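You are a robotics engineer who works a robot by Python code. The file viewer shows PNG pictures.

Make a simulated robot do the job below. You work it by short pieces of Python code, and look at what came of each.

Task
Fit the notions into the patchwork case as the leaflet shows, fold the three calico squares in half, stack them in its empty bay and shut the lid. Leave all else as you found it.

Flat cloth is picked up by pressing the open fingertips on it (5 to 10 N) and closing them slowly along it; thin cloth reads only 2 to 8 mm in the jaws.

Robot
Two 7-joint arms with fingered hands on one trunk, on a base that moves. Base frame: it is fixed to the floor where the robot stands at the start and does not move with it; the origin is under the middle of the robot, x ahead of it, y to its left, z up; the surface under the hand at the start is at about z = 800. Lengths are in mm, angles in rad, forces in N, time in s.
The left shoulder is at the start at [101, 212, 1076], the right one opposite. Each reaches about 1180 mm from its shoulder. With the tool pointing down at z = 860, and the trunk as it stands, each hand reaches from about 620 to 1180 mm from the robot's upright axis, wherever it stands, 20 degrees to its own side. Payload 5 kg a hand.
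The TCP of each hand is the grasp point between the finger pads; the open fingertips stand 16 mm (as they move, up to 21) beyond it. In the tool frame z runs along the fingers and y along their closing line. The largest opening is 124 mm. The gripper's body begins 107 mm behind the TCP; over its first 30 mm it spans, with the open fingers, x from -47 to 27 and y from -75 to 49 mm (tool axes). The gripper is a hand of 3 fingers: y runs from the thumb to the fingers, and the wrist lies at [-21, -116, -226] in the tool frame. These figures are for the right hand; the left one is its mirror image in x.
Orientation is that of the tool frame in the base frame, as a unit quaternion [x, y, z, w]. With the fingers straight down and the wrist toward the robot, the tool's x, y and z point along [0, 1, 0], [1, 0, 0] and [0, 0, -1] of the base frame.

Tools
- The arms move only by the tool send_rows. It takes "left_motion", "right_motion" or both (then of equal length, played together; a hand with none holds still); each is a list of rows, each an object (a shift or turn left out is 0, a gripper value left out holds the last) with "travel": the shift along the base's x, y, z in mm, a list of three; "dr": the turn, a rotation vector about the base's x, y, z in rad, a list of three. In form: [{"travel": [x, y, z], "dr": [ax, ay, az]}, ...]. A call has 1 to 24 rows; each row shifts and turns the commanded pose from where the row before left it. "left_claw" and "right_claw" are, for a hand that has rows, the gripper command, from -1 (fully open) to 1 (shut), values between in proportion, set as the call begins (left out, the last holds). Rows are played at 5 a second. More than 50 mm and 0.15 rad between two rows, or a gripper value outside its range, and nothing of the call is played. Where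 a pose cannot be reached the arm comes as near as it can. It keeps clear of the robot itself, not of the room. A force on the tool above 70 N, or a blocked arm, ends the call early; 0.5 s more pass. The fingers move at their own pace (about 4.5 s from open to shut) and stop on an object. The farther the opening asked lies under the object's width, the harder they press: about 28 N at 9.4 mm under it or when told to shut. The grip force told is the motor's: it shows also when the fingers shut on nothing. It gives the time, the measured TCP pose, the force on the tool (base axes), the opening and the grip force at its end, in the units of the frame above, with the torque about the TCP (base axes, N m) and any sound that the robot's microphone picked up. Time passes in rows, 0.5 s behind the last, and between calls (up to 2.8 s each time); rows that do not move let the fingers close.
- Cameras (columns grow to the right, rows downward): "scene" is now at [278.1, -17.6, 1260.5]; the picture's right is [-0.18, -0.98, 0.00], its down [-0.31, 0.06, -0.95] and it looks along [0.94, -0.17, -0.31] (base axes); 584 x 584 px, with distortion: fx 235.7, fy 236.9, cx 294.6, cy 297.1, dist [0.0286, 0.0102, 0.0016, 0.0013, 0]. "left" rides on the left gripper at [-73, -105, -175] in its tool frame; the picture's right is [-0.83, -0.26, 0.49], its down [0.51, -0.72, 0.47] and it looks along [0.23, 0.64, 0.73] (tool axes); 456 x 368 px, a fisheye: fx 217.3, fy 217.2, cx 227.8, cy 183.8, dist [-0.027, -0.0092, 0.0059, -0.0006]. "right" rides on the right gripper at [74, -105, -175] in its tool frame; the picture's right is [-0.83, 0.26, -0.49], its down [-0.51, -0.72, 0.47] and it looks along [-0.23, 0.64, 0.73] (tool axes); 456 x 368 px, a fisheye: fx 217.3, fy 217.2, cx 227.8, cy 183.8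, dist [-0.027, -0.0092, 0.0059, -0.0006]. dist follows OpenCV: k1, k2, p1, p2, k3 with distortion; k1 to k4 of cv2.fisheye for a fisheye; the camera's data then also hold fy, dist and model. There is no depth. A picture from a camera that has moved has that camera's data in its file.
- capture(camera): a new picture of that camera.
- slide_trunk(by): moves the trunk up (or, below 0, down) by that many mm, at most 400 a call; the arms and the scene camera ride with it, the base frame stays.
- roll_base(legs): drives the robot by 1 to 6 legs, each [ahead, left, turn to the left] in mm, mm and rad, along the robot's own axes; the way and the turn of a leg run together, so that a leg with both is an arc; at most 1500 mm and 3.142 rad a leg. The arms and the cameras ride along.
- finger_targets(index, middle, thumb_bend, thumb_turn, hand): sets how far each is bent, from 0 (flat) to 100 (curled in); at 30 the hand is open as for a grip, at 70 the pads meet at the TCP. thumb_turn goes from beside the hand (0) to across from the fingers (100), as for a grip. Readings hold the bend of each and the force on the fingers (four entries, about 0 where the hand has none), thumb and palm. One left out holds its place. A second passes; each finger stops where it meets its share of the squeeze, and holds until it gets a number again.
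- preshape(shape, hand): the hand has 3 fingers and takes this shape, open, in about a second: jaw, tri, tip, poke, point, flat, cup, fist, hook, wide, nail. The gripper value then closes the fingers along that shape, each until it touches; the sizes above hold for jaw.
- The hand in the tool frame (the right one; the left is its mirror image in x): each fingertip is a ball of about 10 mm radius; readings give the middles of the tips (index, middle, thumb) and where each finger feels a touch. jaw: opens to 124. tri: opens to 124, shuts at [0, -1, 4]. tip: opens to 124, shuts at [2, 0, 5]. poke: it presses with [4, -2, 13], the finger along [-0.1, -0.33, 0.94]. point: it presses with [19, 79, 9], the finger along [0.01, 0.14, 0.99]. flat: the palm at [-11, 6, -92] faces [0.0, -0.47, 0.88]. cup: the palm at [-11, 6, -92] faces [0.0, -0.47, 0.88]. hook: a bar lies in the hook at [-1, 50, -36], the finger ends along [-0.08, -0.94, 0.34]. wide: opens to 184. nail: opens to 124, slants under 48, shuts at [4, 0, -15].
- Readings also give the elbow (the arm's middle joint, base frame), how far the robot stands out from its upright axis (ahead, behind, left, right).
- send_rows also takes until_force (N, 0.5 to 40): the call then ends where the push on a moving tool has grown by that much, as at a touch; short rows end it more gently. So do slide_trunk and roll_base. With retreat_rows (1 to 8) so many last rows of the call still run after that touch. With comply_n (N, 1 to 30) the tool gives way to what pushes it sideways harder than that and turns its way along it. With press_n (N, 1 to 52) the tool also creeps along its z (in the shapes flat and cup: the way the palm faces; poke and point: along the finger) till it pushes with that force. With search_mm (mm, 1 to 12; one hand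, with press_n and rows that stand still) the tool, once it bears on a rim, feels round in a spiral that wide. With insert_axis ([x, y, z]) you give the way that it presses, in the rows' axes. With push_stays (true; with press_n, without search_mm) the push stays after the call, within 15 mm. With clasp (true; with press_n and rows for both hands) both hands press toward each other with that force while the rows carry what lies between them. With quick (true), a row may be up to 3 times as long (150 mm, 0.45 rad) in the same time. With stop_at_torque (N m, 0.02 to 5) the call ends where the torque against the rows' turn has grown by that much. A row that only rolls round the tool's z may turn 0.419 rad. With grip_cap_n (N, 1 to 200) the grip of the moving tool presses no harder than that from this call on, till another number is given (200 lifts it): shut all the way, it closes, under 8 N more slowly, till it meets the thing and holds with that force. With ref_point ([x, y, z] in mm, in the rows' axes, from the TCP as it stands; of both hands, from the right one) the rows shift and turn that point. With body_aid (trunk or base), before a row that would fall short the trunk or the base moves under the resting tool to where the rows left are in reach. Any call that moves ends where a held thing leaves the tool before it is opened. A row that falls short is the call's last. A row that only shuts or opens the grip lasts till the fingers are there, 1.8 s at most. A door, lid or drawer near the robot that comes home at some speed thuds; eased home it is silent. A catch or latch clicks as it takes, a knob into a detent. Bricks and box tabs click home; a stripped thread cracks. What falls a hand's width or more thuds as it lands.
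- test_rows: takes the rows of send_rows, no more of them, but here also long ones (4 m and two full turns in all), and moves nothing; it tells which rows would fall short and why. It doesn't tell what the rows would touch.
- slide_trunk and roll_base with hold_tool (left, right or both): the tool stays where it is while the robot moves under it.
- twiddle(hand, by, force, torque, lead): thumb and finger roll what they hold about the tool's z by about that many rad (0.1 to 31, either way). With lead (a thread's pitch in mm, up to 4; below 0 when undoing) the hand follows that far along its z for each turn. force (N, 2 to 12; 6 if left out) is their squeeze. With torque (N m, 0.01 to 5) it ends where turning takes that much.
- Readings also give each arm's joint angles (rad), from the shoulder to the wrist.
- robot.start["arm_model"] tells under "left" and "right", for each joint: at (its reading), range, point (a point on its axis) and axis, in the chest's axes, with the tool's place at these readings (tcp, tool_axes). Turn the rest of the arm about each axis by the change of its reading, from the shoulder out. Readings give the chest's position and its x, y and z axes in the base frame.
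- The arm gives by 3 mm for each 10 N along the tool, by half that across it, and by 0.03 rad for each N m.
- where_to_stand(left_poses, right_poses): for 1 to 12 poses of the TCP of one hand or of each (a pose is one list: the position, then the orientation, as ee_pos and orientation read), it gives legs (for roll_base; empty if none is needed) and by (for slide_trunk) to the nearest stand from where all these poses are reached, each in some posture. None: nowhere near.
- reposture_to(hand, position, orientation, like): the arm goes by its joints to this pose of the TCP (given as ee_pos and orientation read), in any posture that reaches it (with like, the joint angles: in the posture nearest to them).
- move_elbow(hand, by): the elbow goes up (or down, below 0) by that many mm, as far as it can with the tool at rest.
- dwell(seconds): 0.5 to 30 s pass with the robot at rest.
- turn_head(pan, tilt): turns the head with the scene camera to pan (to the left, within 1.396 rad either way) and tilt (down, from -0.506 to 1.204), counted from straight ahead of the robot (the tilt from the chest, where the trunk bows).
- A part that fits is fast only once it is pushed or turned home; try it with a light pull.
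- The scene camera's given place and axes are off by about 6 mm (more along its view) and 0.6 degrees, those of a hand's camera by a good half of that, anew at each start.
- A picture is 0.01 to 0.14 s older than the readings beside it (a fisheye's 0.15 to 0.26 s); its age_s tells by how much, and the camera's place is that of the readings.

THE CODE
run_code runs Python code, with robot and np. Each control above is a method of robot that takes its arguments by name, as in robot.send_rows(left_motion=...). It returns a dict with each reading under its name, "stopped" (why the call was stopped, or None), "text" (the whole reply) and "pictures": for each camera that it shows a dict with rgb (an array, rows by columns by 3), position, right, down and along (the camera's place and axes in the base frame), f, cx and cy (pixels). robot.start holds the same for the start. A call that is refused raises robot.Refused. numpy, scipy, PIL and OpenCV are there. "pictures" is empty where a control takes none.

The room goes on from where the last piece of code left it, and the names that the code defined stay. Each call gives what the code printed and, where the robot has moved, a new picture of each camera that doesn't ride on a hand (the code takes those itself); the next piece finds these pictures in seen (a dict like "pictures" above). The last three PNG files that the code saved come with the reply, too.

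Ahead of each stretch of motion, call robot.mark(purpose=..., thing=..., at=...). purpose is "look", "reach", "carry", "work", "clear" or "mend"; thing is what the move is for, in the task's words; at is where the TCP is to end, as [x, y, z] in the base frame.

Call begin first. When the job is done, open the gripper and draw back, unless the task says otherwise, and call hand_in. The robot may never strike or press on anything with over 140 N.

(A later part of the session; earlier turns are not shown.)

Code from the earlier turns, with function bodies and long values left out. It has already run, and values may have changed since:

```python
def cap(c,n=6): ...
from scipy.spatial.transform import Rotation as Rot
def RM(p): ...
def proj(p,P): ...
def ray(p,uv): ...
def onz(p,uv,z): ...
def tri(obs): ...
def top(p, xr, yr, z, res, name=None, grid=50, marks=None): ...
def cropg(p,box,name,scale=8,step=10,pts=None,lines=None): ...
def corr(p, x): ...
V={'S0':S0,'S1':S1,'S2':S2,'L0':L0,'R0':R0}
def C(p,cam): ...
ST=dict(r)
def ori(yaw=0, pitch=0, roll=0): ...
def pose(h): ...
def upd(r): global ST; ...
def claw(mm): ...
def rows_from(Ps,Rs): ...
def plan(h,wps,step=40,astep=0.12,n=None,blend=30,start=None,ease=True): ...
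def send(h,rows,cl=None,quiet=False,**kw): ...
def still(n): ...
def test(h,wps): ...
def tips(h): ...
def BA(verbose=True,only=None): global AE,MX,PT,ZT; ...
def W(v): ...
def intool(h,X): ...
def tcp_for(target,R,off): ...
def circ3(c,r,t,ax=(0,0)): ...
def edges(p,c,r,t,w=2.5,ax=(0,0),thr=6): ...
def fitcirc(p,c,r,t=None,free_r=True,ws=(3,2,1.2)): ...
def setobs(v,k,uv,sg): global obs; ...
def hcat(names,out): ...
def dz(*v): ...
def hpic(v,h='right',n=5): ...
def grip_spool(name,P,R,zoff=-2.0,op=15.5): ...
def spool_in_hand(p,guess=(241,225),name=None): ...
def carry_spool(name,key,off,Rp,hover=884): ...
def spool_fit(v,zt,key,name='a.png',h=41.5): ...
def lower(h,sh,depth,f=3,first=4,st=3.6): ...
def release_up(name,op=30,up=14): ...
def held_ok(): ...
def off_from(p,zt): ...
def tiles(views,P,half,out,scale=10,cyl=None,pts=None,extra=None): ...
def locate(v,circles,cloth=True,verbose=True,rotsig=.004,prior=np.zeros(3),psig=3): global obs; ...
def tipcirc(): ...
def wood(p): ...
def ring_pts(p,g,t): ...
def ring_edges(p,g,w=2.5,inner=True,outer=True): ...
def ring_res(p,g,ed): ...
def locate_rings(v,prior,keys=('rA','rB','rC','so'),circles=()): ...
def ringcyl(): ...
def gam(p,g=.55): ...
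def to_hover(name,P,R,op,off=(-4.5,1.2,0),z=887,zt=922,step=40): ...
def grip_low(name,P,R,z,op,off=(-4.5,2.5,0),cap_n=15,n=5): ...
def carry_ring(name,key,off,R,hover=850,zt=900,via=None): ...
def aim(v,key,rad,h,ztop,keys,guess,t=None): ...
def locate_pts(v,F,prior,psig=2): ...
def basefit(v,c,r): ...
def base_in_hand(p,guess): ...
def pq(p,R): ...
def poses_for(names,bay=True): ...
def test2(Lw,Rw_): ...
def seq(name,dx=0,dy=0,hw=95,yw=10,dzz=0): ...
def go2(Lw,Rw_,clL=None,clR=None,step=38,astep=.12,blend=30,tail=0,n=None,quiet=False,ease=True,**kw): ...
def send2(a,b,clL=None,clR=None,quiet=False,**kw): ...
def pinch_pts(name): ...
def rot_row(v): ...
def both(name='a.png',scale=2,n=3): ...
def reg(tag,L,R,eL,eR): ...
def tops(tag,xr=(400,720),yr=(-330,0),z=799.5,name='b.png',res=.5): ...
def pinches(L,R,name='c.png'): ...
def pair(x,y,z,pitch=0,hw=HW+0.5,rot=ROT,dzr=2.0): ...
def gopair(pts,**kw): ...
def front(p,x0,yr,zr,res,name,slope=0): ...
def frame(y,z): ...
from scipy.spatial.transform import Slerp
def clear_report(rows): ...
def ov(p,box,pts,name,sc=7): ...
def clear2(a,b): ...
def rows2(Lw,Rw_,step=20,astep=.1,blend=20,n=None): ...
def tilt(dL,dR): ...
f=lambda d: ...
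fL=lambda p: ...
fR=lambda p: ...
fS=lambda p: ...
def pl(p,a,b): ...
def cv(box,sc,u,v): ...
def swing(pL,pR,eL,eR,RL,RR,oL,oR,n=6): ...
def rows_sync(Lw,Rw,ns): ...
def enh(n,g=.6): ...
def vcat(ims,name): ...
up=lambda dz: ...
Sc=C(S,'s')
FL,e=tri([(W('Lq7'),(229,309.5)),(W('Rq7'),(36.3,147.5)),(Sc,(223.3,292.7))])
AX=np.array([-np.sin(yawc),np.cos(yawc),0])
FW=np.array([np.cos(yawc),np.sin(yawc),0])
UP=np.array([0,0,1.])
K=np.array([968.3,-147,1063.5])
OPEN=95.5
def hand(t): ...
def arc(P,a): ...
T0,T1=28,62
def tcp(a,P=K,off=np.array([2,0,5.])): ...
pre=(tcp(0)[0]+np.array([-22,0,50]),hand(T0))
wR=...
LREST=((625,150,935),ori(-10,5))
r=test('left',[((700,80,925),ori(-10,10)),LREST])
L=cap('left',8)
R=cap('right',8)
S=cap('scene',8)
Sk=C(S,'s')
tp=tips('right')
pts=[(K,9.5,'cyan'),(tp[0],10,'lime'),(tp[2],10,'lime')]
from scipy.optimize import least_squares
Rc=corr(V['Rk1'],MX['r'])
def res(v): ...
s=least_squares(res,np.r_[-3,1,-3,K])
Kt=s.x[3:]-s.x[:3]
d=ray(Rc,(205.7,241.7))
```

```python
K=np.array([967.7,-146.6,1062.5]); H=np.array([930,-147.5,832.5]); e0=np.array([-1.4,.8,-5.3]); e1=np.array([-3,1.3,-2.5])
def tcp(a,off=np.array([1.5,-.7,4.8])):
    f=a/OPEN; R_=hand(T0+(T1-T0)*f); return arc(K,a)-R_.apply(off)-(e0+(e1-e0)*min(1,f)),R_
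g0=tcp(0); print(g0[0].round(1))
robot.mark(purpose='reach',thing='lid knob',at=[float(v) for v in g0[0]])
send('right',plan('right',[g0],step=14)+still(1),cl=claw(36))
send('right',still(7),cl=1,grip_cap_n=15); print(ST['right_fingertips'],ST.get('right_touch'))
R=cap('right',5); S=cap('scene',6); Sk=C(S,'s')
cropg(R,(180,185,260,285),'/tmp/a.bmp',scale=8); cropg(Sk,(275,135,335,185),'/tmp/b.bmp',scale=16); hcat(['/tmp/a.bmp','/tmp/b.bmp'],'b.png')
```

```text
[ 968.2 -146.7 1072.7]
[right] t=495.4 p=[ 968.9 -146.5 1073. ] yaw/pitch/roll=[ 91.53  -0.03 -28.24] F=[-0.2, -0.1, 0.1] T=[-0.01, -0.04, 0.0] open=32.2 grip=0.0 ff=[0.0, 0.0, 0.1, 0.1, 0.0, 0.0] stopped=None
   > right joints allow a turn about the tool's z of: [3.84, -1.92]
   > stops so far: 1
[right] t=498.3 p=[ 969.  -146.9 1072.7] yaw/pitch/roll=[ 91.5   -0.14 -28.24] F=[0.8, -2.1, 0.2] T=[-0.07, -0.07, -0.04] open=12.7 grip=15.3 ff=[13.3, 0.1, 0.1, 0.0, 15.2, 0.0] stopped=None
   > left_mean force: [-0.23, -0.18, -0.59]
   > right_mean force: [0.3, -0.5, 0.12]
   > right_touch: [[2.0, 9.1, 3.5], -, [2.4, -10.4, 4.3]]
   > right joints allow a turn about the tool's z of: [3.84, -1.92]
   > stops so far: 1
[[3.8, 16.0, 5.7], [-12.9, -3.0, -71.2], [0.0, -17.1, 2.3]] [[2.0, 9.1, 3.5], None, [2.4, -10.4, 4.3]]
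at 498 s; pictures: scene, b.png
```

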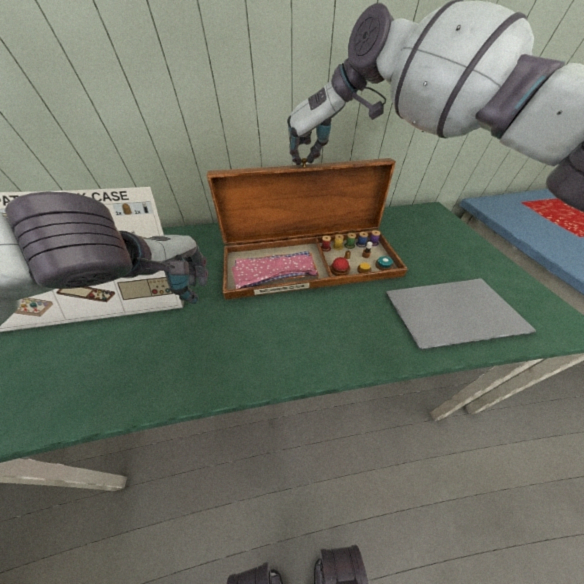

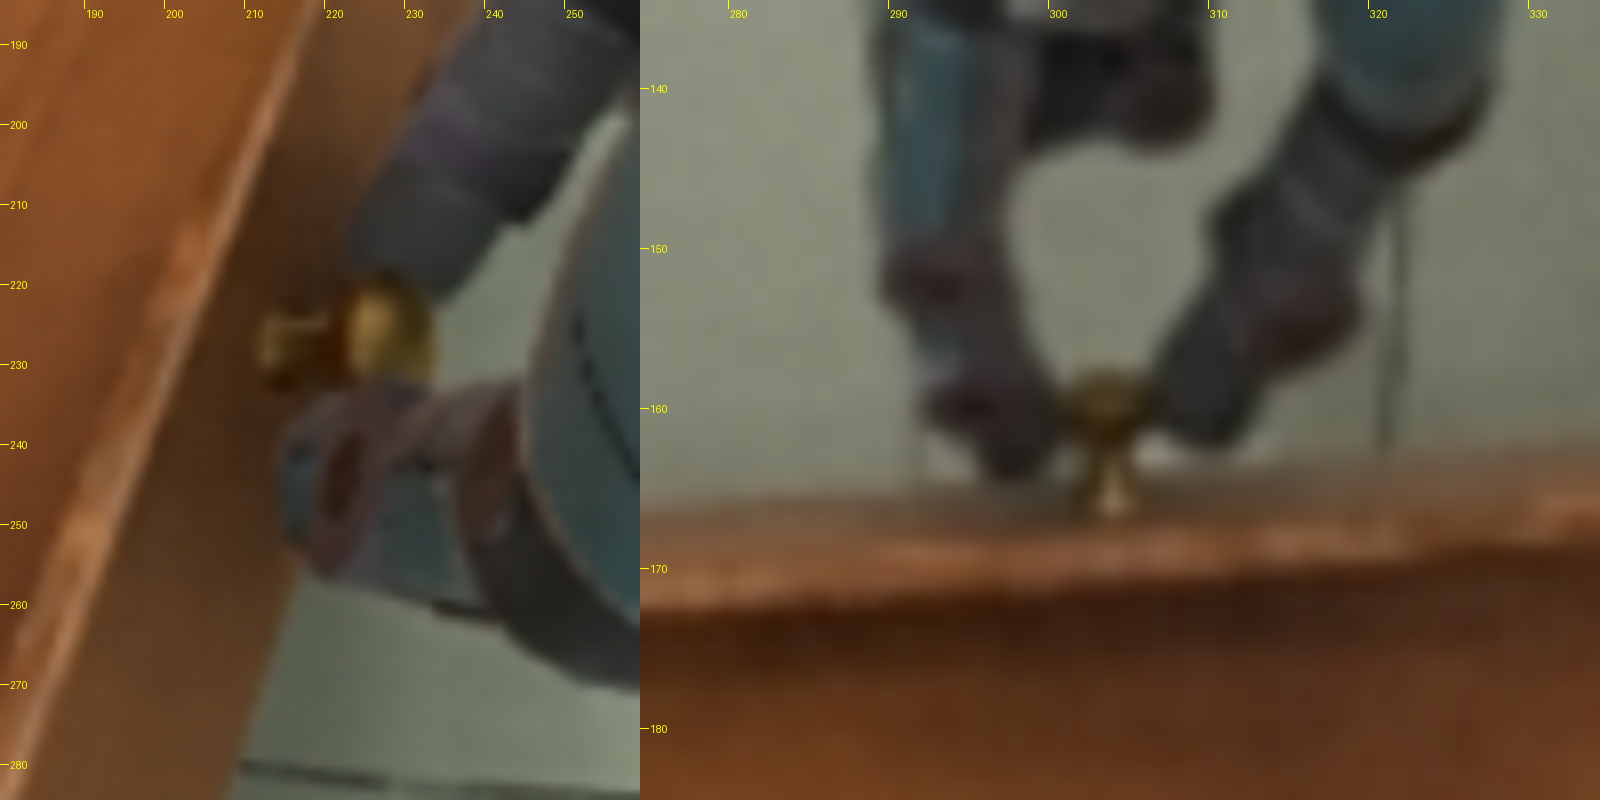

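```python
OFF=np.array([2.2,-.65,3.9])
p0,R0_=pose('right'); D0=np.array(p0)-tcp(0,OFF)[0]; print('start offset',D0.round(1))
corrv=np.zeros(3)
def arc_rows(angs,dr=None):
    p,R_=pose('right'); Ps=[np.array(p,float)]; Rs=[R_]
    for i,a_ in enumerate(angs):
        q,Q=tcp(a_,OFF); q=q+D0*max(0,1-a_/60)
        if dr is not None: u=arc(K,a_)-H; u/=np.linalg.norm(u); q=q+u*dr[i]
        Ps.append(q); Rs.append(Q)
    return rows_from(Ps,Rs)
angs=np.cumsum([1,2.5,3.5,4,4,4,4,4,4,4,4,3.5,2.5,1])
robot.mark(purpose='work',thing='lid',at=[float(v) for v in tcp(OPEN,OFF)[0]])
r=send('right',arc_rows(angs)+still(2)); print(angs[-1],ST['right_elbow'],ST['right_fingertips'],ST.get('right_touch'))
u=arc(K,angs[-1])-H; u/=np.linalg.norm(u); print('radial',np.dot(ST['right_mean force'],u),'tang',np.dot(ST['right_mean force'],np.cross(-AX,u)))
L,R=both('a.png',n=3)
```

```text
start offset [-0.2 -0.2  0.4]
[right] t=501.5 p=[ 791.3 -149.8 1028.3] yaw/pitch/roll=[ 91.47   0.27 -44.31] F=[-0.1, -0.3, 0.3] T=[-0.02, 0.0, 0.03] open=7.8 grip=0.0 ff=[0.0, 0.1, 0.1, 0.1, 0.0, 0.0] stopped=stopped in row 15 (right hand): the held thing left the tool; the commanded pose is now the measured one
   > right joints allow a turn about the tool's z of: [3.665, -3.491]
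   > stops so far: 1
   > stopped in row 15 (right hand): the held thing left the tool; the commanded pose is now the measured one
46.0 [360.8, -604.0, 1184.9] [[4.0, 8.8, 3.6], [-13.2, -5.3, -63.8], [1.9, -10.3, 2.3]] [[2.0, 9.1, 3.5], None, [2.4, -10.4, 4.3]]
radial -0.07628567788445988 tang -0.3031058126756238
at 502 s; pictures: scene, a.png
```

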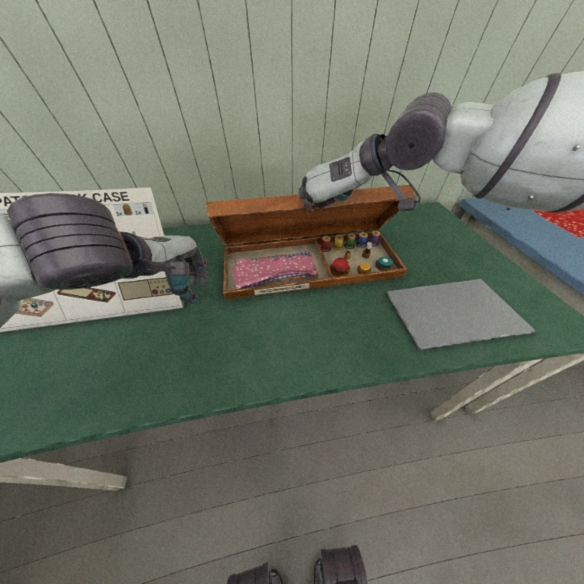

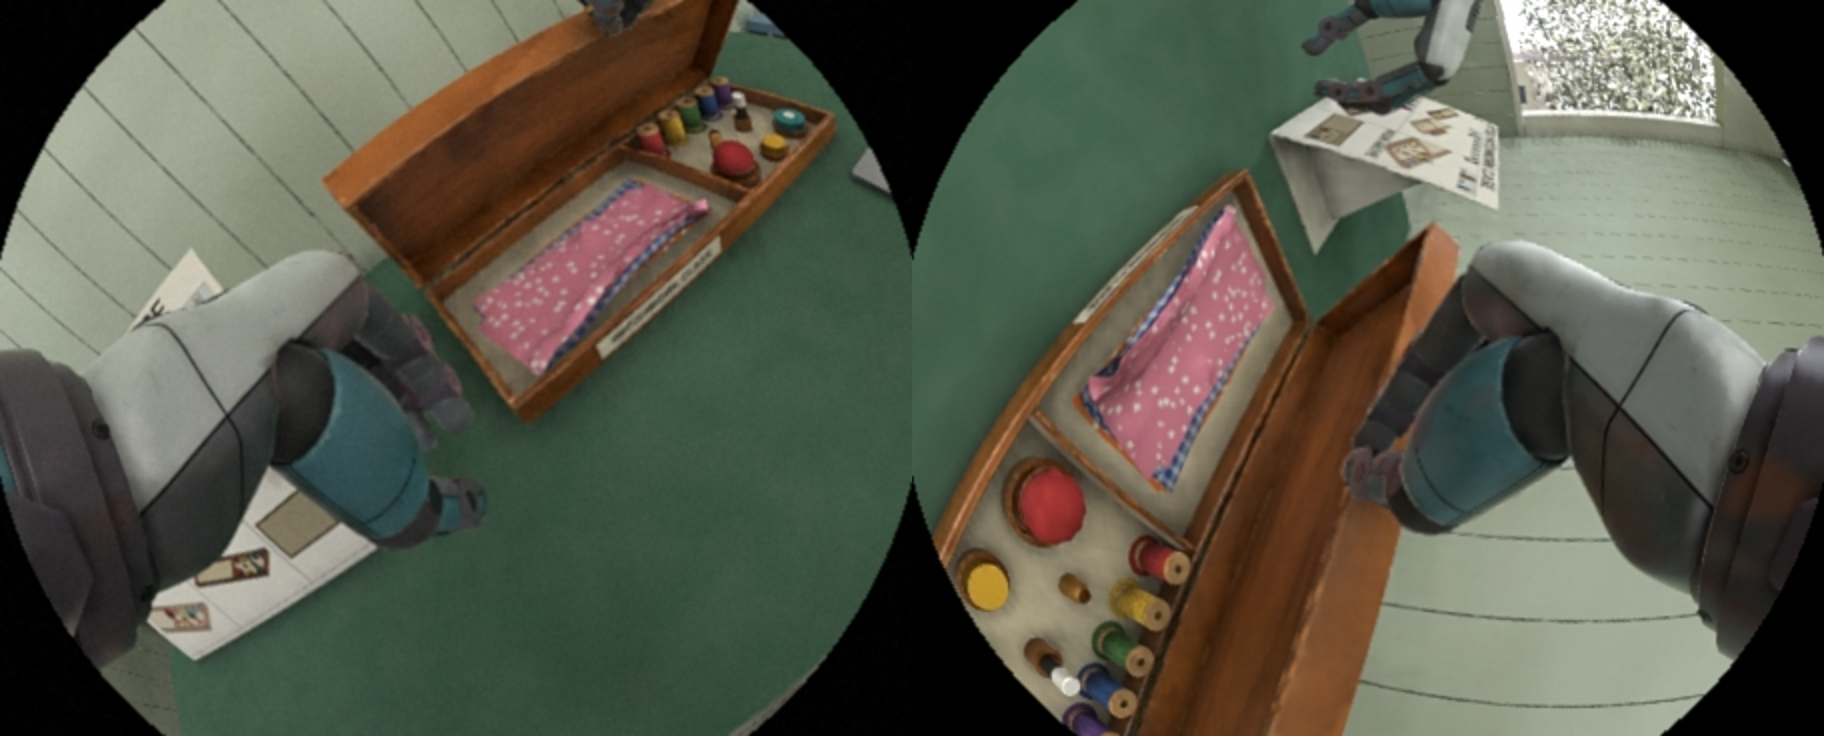

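```python
print(r['text'])
L=cap('left',8); R=cap('right',8); reg('k2',L,R,AE['L45'],AE['R45']); S=cap('scene',8); Sk=C(S,'s')
cropg(Sk,(195,170,415,305),'c.png',scale=8)
cropg(W('Lk2'),(150,70,230,160),'/tmp/a.bmp',scale=8); cropg(W('Lk2'),(280,0,380,50),'/tmp/b.bmp',scale=9); hcat(['/tmp/a.bmp','/tmp/b.bmp'],'a.png')
cropg(W('Rk2'),(190,100,290,280),'b.png',scale=6)
```

```text
t: 501.5
left_ee_pos: [626.0, 150.5, 935.1]
left_orientation: [0.766, 0.641, 0.028, 0.037]
left_wrist_force: [0.0, 0.3, -0.4]
left_ft_torque: [-0.08, -0.04, -0.03]
left_opening: 27.0
left_grip_force: 0.0
left_shape: jaw
left_bend: [61.0, 62.0, 61.0, 100.0]
left_finger forces: [0.0, 0.1, 0.0, 0.1, 0.0, 0.0]
left_fingertips: [[-7.7, 23.2, 4.6], [16.0, 22.9, 5.2], [-0.9, -24.5, 3.2]]
left_joint angles: [1.943, 1.063, -1.414, 2.375, 0.827, -1.319, 1.196]
left_elbow: [344.8, 612.0, 1125.1]
right_ee_pos: [791.3, -149.8, 1028.3]
right_orientation: [-0.011, 0.926, 0.007, 0.377]
right_wrist_force: [-0.1, -0.3, 0.3]
right_ft_torque: [-0.02, 0.0, 0.03]
right_opening: 7.8
right_grip_force: 0.0
right_shape: tip
right_bend: [70.0, 97.0, 68.0, 100.0]
right_finger forces: [0.0, 0.1, 0.1, 0.1, 0.0, 0.0]
right_fingertips: [[4.0, 8.8, 3.6], [-13.2, -5.3, -63.8], [1.9, -10.3, 2.3]]
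right_joint angles: [2.19, 1.031, -1.569, 1.963, 1.51, -0.649, -0.878]
right_elbow: [360.8, -604.0, 1184.9]
right joints allow a turn about the tool's z of: [3.665, -3.491]
trunk travel left (down, up): [-361.0, 202.0]
robot x, y, heading: [-4.1, -2.4, 0.001]
stands out: [810.0, 280.0, 690.0, 680.0]
chest position: [67.7, 0.1, 1178.4]
chest axes: [[0.8483, 0.0001, -0.5295], [-0.0001, 1.0, 0.0], [0.5295, 0.0, 0.8483]]
head pan, tilt: [-0.15, 0.85]
stops so far: 1
stopped in row 15 (right hand): the held thing left the tool; the commanded pose is now the measured one
at 502 s; pictures: c.png, a.png, b.png
```

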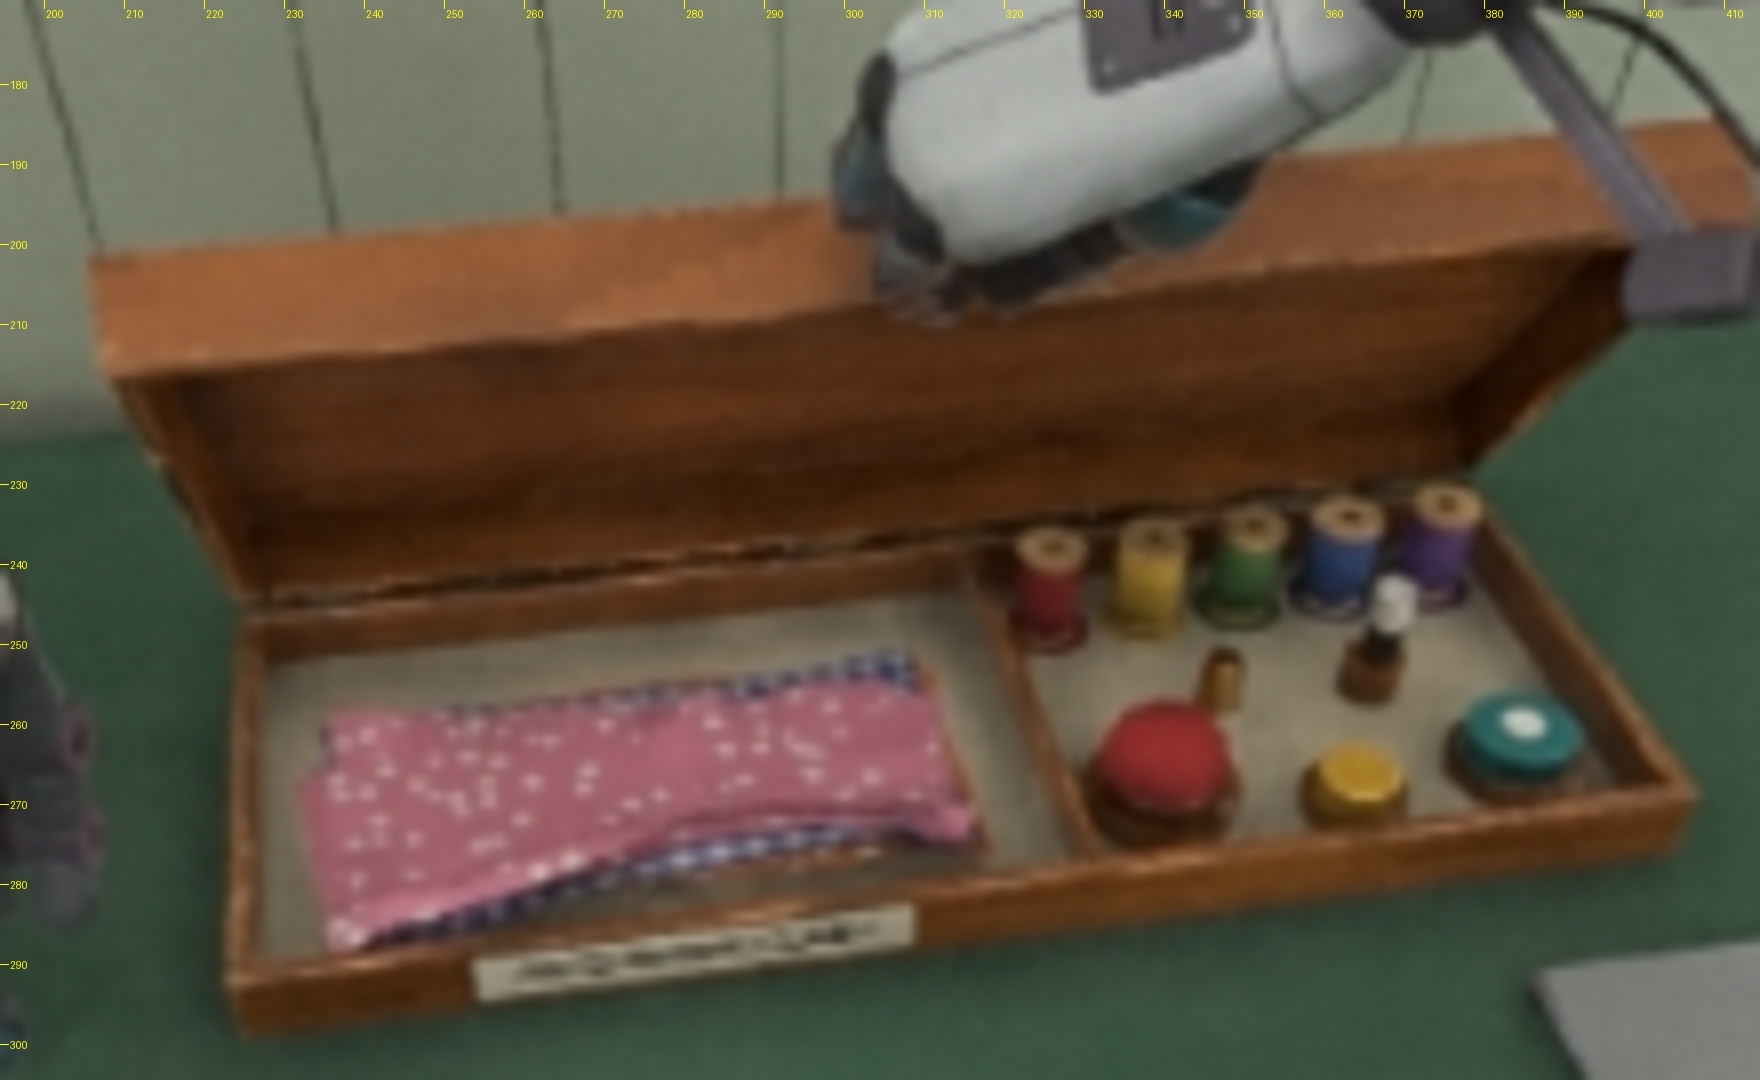

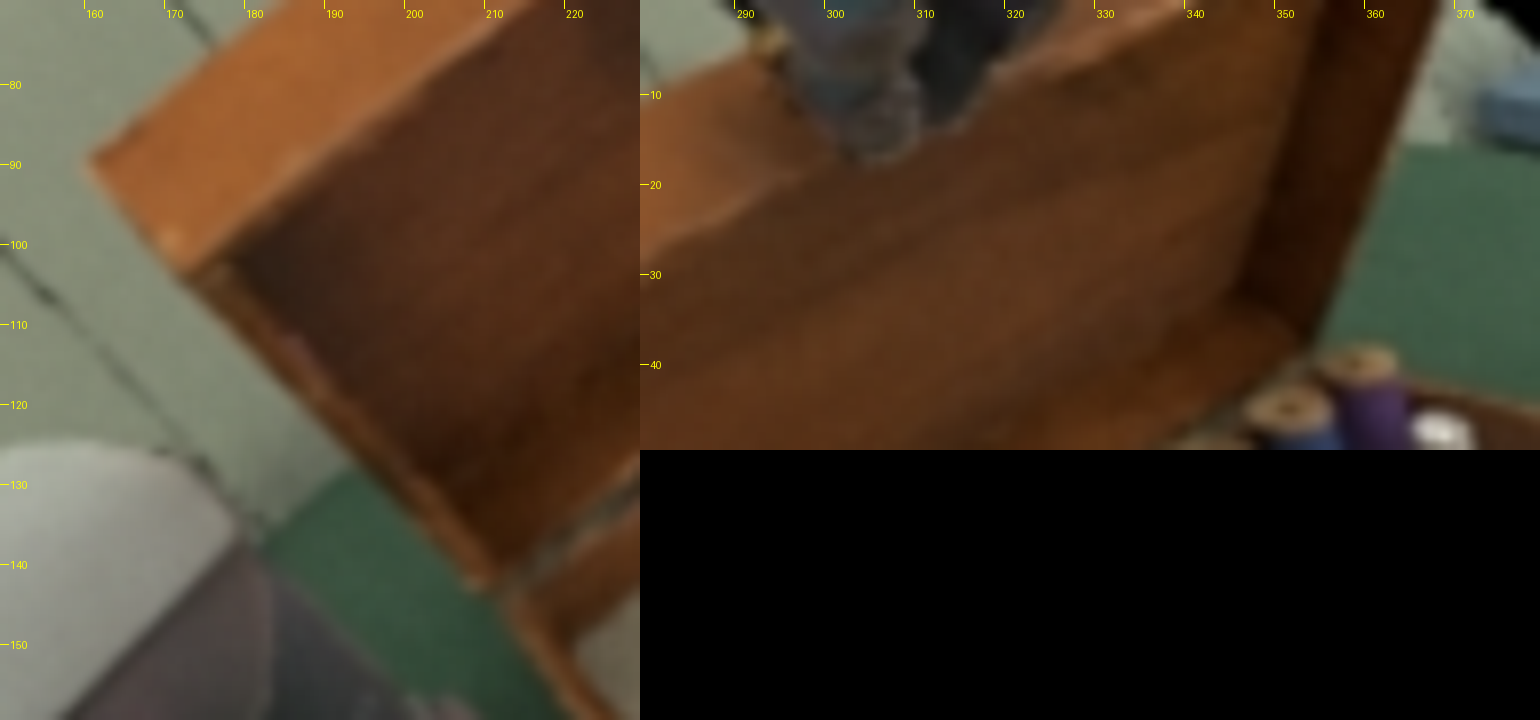

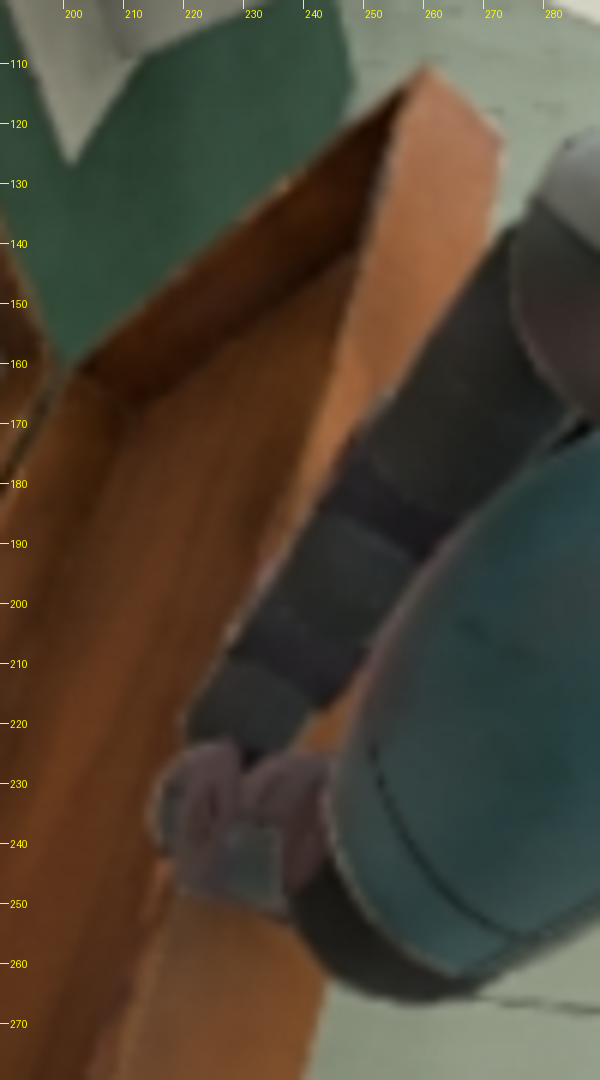

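```python
AE['Rk2']=np.array(AE['R45'])
c1,e=tri([(W('Lk2'),(172.3,103.7)),(W('Rk2'),(260.5,110)),(Sk,(208.3,216.5))]); print('rim',c1.round(1),e)
c2,e=tri([(W('Lk2'),(160,89.8)),(W('Rk2'),(273.5,123)),(Sk,(205.8,201.5))]); print('top',c2.round(1),e,np.linalg.norm(c2-c1))
t1,e=tri([(W('Lk1'),(151.5,76.5)),(W('Rk1'),(240,113.5)),(C(cap('scene',1),'s') if False else Sc,(207.5,178.3))]); print('open rim',t1.round(1),e)
for nm,c in(('open',t1),('half',c1),('top',c2),('case',FL)):
    d=c-H; u=-d@FW; w=d[2]; print(nm,round(np.hypot(u,w),1),round(np.degrees(np.arctan2(w,u)),1))
print(onz(Sk,(223.3,292.3),831.7),onz(Sk,(406.5,268.7),831.7))
cropg(W('Lk1'),(135,55,185,105),'/tmp/a.bmp',scale=12); cropg(W('Rk1'),(215,95,265,145),'/tmp/b.bmp',scale=12); hcat(['/tmp/a.bmp','/tmp/b.bmp'],'a.png')
```

```text
rim [ 796.4  119.9 1009.3] [array([ 1.1, -0.3]), array([0.1, 0.1]), array([-0.7, -0.2])]
top [ 828.3  122.2 1030.7] [array([0.9, 0. ]), array([0.5, 0.1]), array([-0.4,  0.1])] 38.45902938335664
open rim [ 940.6  125.6 1045.7] [array([-1. , -0.7]), array([-2.6,  0.9]), array([-0.9, -1.1])]
open 213.9 94.5
half 218.0 54.2
top 220.0 64.3
case 215.0 -0.2
[707.46 117.69 831.7 ] [ 724.08 -427.39  831.7 ]
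at 502 s; pictures: a.png
```

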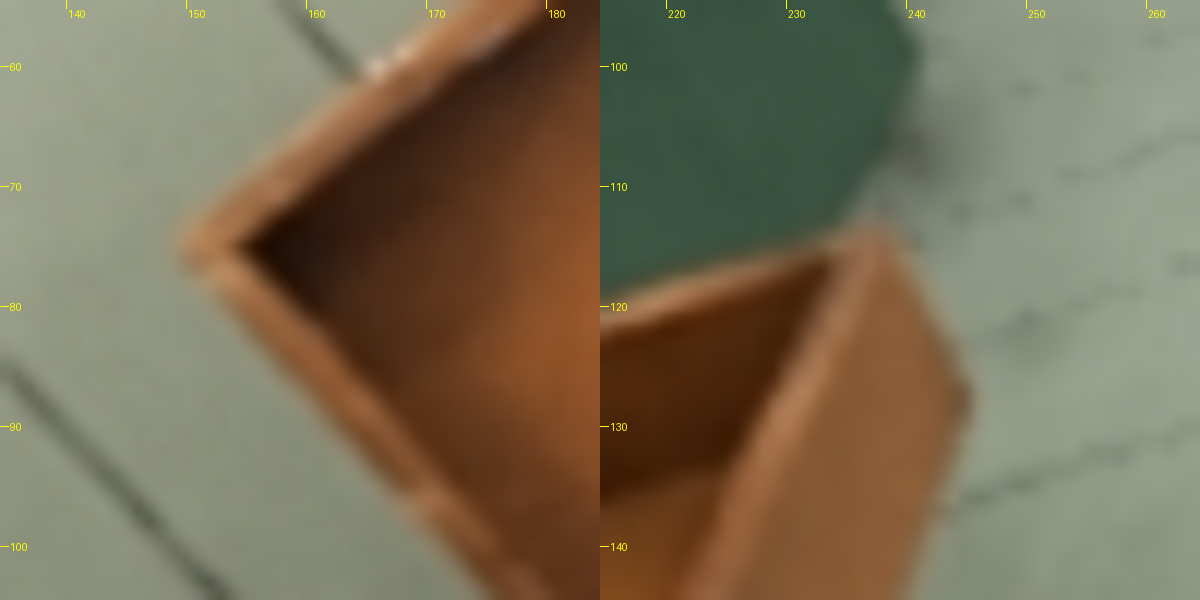

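```python
H2=np.array([928.5,-148,833.5])
def lidpt(th,u,n): th=np.radians(th); return H2+(-FW*np.cos(th)+UP*np.sin(th))*u+(FW*np.sin(th)+UP*np.cos(th))*n
for nm,c in(('rim',c1),('top',c2)):
    d=c-H2; th=np.radians(54.4); print(nm,(d@(-FW*np.cos(th)+UP*np.sin(th))).round(1),(d@(FW*np.sin(th)+UP*np.cos(th))).round(1))
OFFp=np.array([3,-.7,3.])
def push(th,gap=0,u=None):
    t=10+25*max(0,(54.4-th))/54.4; R_=hand(t)
    if u is None: u=193
    return lidpt(th,u,47+gap)-R_.apply(OFFp)-np.array([-2.5,1.1,-3.2]),R_
p,R_=pose('right'); d=np.array(p)+R_.apply(OFFp)+[-2.5,1.1,-3.2]-H2; th=np.radians(54.4); print('tips now u,n',d@(-FW*np.cos(th)+UP*np.sin(th)),d@(FW*np.sin(th)+UP*np.cos(th)))
def lp(u,n,t): R_=hand(t); return lidpt(54.4,u,n)-R_.apply(OFFp)-np.array([-2.5,1.1,-3.2]),R_
wp=[lp(264,-2,36),lp(264,40,24),lp(225,68,14),lp(193,58,10)]
for w_ in wp+[push(54.4),push(44),push(20),push(0)]: print(w_[0].round(1))
test('right',wp+[push(54.4),push(44),push(20),push(0)])
```

```text
rim 216.3 -0.1
top 215.1 38.3
tips now u,n 233.67755954557006 -4.550510616907365
[ 776.4 -151.9 1054.4]
[ 811.4 -151.1 1078.6]
[ 857.5 -150.1 1062.9]
[ 868.2 -149.8 1030.9]
[ 859.3 -150.  1024.5]
[ 827.  -150.8 1008.2]
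[ 767.1 -152.1  950.9]
[ 738.8 -152.8  887.9]
every row is in reach
right fingertips at the last pose, as now bent (base frame): [[739.0, -143.0, 882.0], [716.0, -159.0, 943.0], [741.0, -166.0, 885.0]]
at 502 s; pictures: scene
```

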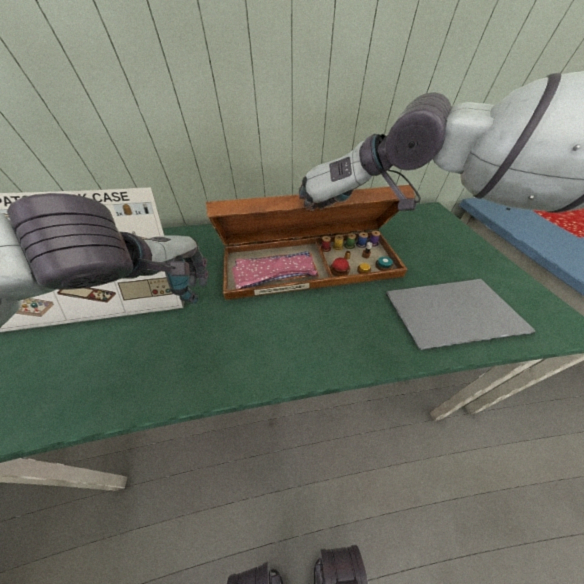

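```python
robot.mark(purpose='mend',thing='lid',at=[float(v) for v in wp[-1][0]])
r=send('right',plan('right',wp,step=20,astep=.1,blend=18)+still(2)); F0=np.array(ST['right_mean force'])
if not r['stopped']:
    robot.mark(purpose='work',thing='lid',at=[float(v) for v in push(0)[0]])
    P=[pose('right'),push(54.4,6),push(54.4,1),push(53),push(51),push(48.5),push(46),push(44.5),push(44)]
    r=send('right',rows_from([np.array(x[0],float) for x in P],[x[1] for x in P])+still(2))
    def frep(th):
        th=np.radians(th); F=np.array(ST['right_wrist_force'])-F0; Fm=np.array(ST['right_mean force'])-F0
        for f in(F,Fm): print('normal',round(float(f@(FW*np.sin(th)+UP*np.cos(th))),1),'radial',round(float(f@(-FW*np.cos(th)+UP*np.sin(th))),1))
    frep(44); print(ST['right_fingertips'],ST['right_elbow'])
L,R=both('a.png',n=3)
```

```text
[right] t=505.1 p=[ 867.8 -150.9 1030.8] yaw/pitch/roll=[ 91.38  -0.01 -10.1 ] F=[-0.2, -0.1, 0.2] T=[-0.02, -0.04, 0.0] open=0.0 grip=10.6 ff=[0.0, 0.1, 0.0, 0.0, 0.0, 0.0] stopped=None
   > left_mean force: [-0.09, 0.02, -0.77]
   > right_mean force: [-0.18, -0.16, 0.08]
   > right joints allow a turn about the tool's z of: [3.84, -1.92]
   > stops so far: 1
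[right] t=507.3 p=[ 827.2 -150.6 1008.6] yaw/pitch/roll=[ 91.26  -0.05 -14.7 ] F=[0.0, -0.2, 0.0] T=[0.01, -0.02, 0.01] open=0.0 grip=3.0 ff=[0.1, 0.0, 0.0, 0.1, 0.0, 0.0] stopped=None
   > left_mean force: [-0.21, -0.03, -0.4]
   > right_mean force: [-0.13, -0.27, 0.07]
   > right joints allow a turn about the tool's z of: [3.491, -2.269]
   > stops so far: 1
normal 0.1 radial -0.2
normal 0.0 radial -0.0
[[4.4, 7.6, 4.8], [-13.0, -3.8, -63.6], [-0.6, -8.8, 2.2]] [440.1, -531.9, 1194.0]
at 507 s; pictures: scene, a.png
```

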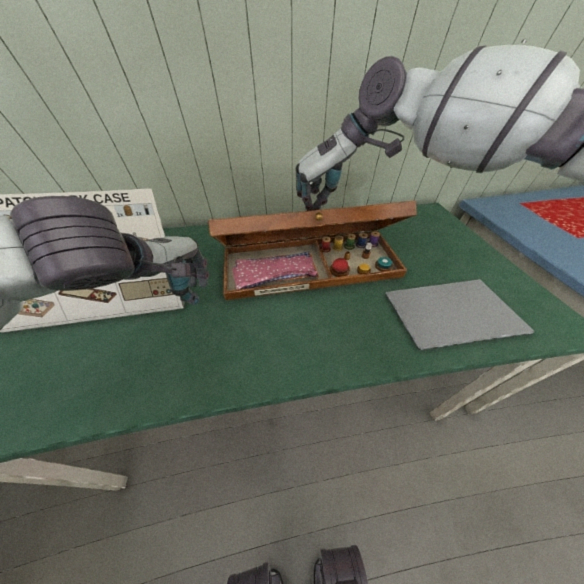

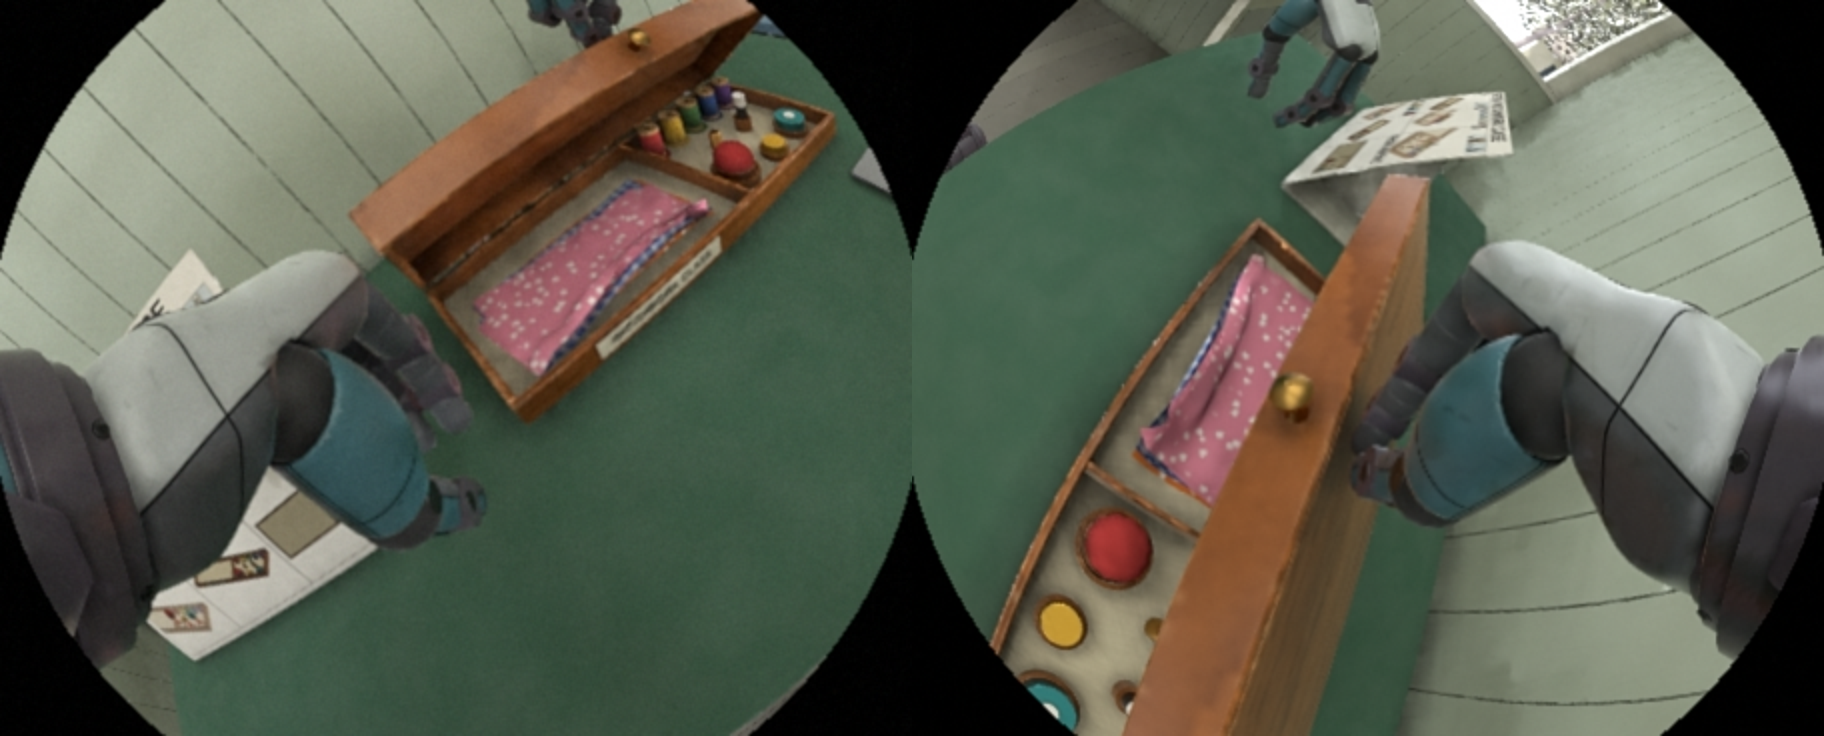

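```python
L1=L
L=cap('left',6); R=cap('right',6); reg('k3',L,R,AE['L45'],AE['R45']); S=cap('scene',6); Sk=C(S,'s')
print('diff',np.abs(L['rgb'].astype(float)-L1['rgb'])[60:140,160:260].mean())
def lidpts(p,th): return [proj(p,lidpt(th,u,n)+AX*270) for u,n in((215.5,0),(215.5,38.3))]
cropg(W('Lk3'),(160,90,220,150),'/tmp/a.bmp',scale=10,pts=sum([lidpts(W('Lk3'),t) for t in(44,42,40,38)],[])); cropg(W('Rk3'),(220,70,280,130),'/tmp/b.bmp',scale=10,pts=sum([lidpts(W('Rk3'),t) for t in(44,42,40,38)],[])); cropg(W('Rk3'),(195,190,255,250),'/tmp/c.bmp',scale=10); hcat(['/tmp/a.bmp','/tmp/b.bmp','/tmp/c.bmp'],'a.png')
```

```text
diff 5.074916666666667
at 507 s; pictures: a.png
```

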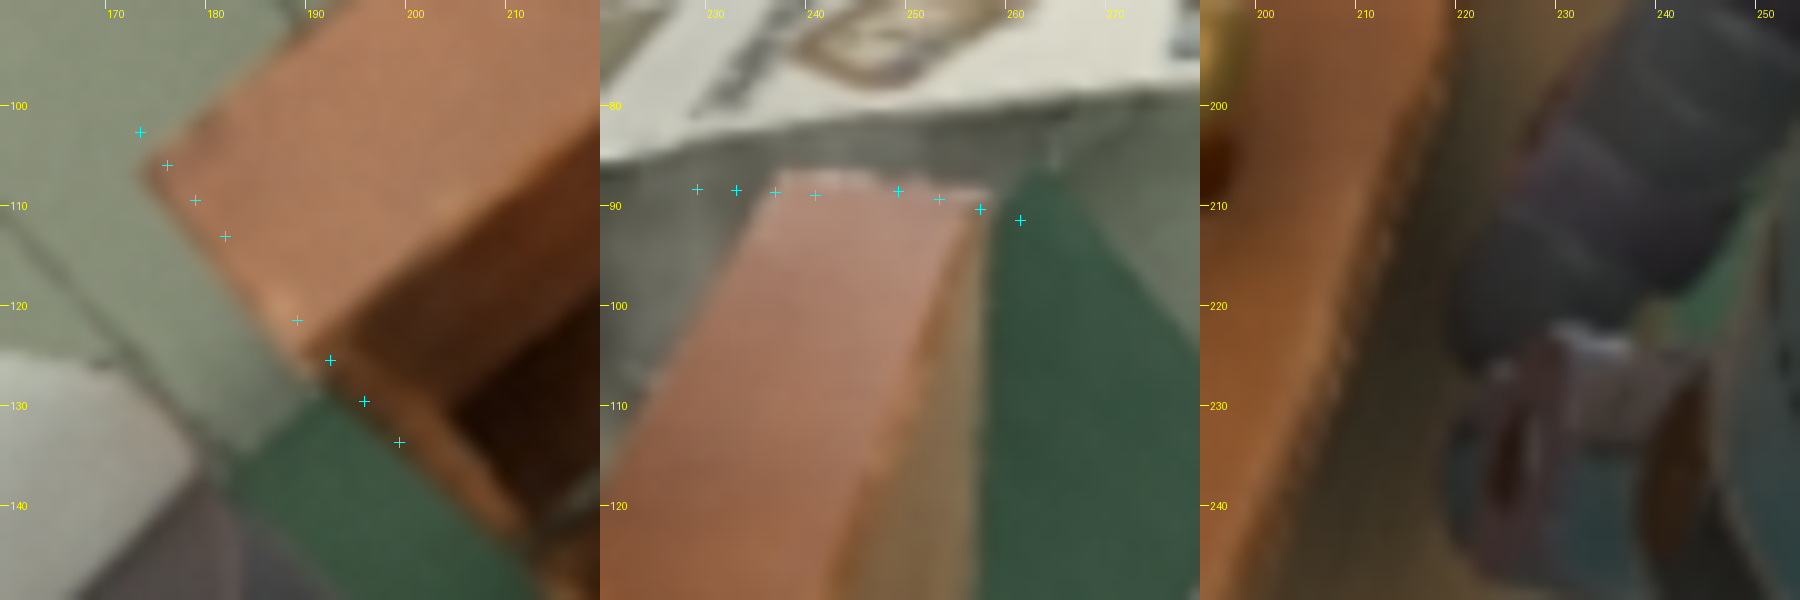

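```python
E2=np.array([-3,1.3,-2.8]); OFFc=np.array([1,-1,4.3])
def cage(th,du=0,dn=0):
    R_=ori(1.3,48-th); return lidpt(th,209.5+du,23.5+dn)+AX*1.0-R_.apply(OFFc)-E2,R_
kn,e=tri([(W('Lk3'),(319.3,19.3)),(W('Rk3'),(189.5,196)),(Sk,(319,216.7))]); print('knob now',kn.round(1),e,'model',lidpt(42.3,233,18).round(1))
c0=cage(42.3); pre2=(c0[0]+[-8,0,52],c0[1])
sl=Slerp([0,1],Rot.concatenate([pose('right')[1],c0[1]]))
wp2=[((828,-151,1048),sl(.3)),((790,-151.5,1058),sl(.9)),(pre2[0]+[0,0,-8],c0[1]),(c0[0]+[-4,0,0],c0[1])]
for p,R_ in wp2+[cage(t) for t in(42.3,30,20,10,0)]: print(np.round(p),'wrist',(p+R_.apply([-21,-116,-226])).round(),'cam',(p+R_.apply([74,-105,-175])).round())
test('right',wp2+[cage(t) for t in(42.3,30,20,10,0,-1.5)])
pl_,Rl=pose('left'); print('left cam',pl_+Rl.apply([-74,-105,-175]),'left wrist',pl_+Rl.apply([21,-116,-226]))
cropg(W('Lk3'),(300,0,340,40),'/tmp/a.bmp',scale=12); cropg(W('Rk3'),(170,178,210,218),'/tmp/b.bmp',scale=12); cropg(Sk,(309,207,329,227),'/tmp/c.bmp',scale=24,step=5); hcat(['/tmp/a.bmp','/tmp/b.bmp','/tmp/c.bmp'],'a.png')
```

```text
knob now [ 771.5 -151.6 1003.4] [array([ 0.6, -0.5]), array([-1.6,  1.5]), array([-1.1, -0.3])] model [ 768.3 -151.6 1003.6]
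[ 828 -151 1048] wrist [ 749. -259. 1265.] cam [ 681. -209. 1197.]
[ 790. -152. 1058.] wrist [ 655. -191. 1270.] cam [ 655.  -96. 1218.]
[ 785. -152. 1043.] wrist [ 648. -177. 1256.] cam [ 661.  -81. 1207.]
[ 789. -152.  999.] wrist [ 652. -177. 1212.] cam [ 665.  -81. 1163.]
[ 793. -152.  999.] wrist [ 656. -177. 1212.] cam [ 669.  -81. 1163.]
[ 761. -153.  966.] wrist [ 582. -178. 1145.] cam [ 606.  -83. 1100.]
[ 742. -154.  934.] wrist [ 534. -179. 1079.] cam [ 565.  -84. 1040.]
[ 727. -154.  900.] wrist [ 497. -180. 1007.] cam [535. -84. 973.]
[ 720. -154.  863.] wrist [ 474. -181.  928.] cam [518. -85. 902.]
every row is in reach
right fingertips at the last pose, as now bent (base frame): [[728.0, -149.0, 860.0], [668.0, -168.0, 896.0], [715.0, -155.0, 849.0]]
left cam [ 494.11   99.71 1100.06] left wrist [ 495.49  196.21 1149.39]
at 507 s; pictures: scene, a.png
```

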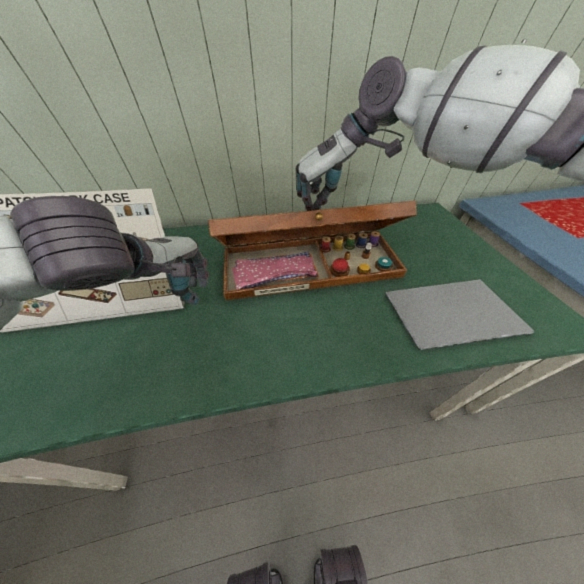

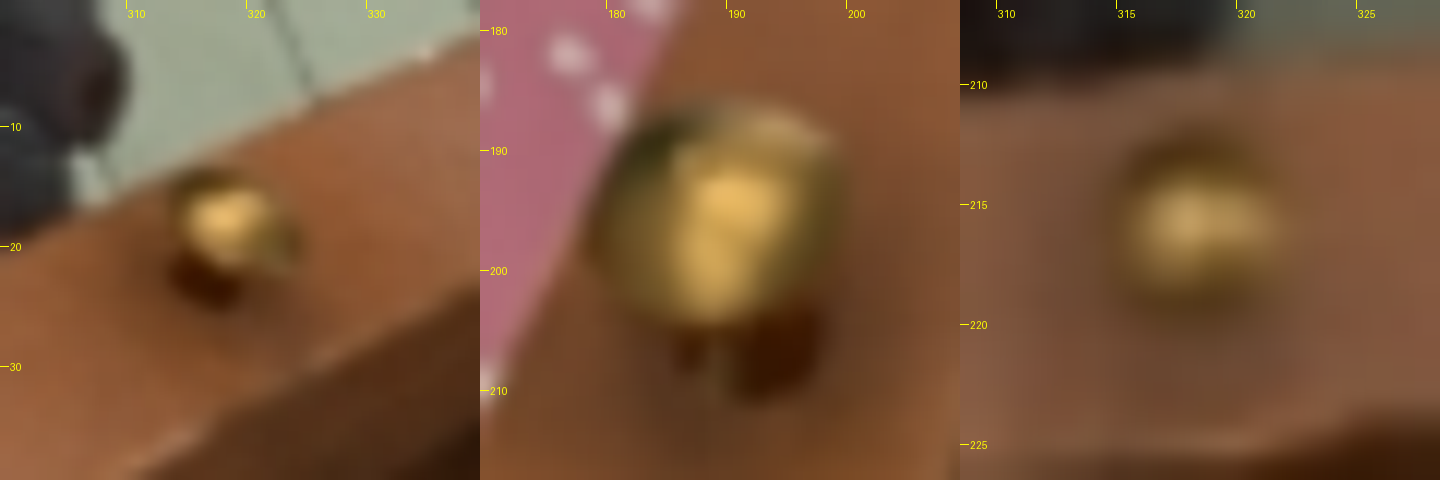

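```python
robot.mark(purpose='mend',thing='lid',at=[float(v) for v in c0[0]])
r=send('right',plan('right',wp2,step=26,astep=.12,blend=25,n=18)+still(2),cl=claw(66)); print(ST['right_fingertips'],ST['right_elbow'])
F0=np.array(ST['right_mean force'])
L,R=both('a.png',n=4); reg('k4',L,R,AE['L45'],AE['R45'])
cropg(W('Lk4'),(280,0,360,60),'/tmp/a.bmp',scale=10); cropg(W('Rk4'),(190,185,270,275),'/tmp/b.bmp',scale=8); hcat(['/tmp/a.bmp','/tmp/b.bmp'],'b.png')
```

```text
[right] t=511.4 p=[ 789.1 -153.3  998.4] yaw/pitch/roll=[ 1.47  5.59 -0.15] F=[-0.2, -0.3, 0.3] T=[0.01, -0.01, 0.03] open=67.3 grip=0.1 ff=[0.0, 0.1, 0.1, 0.1, 0.1, 0.0] stopped=None
   > left_mean force: [-0.29, 0.06, -0.87]
   > right_mean force: [0.01, -0.25, 0.16]
   > right joints allow a turn about the tool's z of: [2.094, -3.84]
   > stops so far: 1
[[-0.1, 43.1, 4.7], [-13.2, -4.1, -56.8], [-0.2, -43.8, 3.2]] [415.1, -551.0, 1244.0]
at 511 s; pictures: scene, a.png, b.png
```

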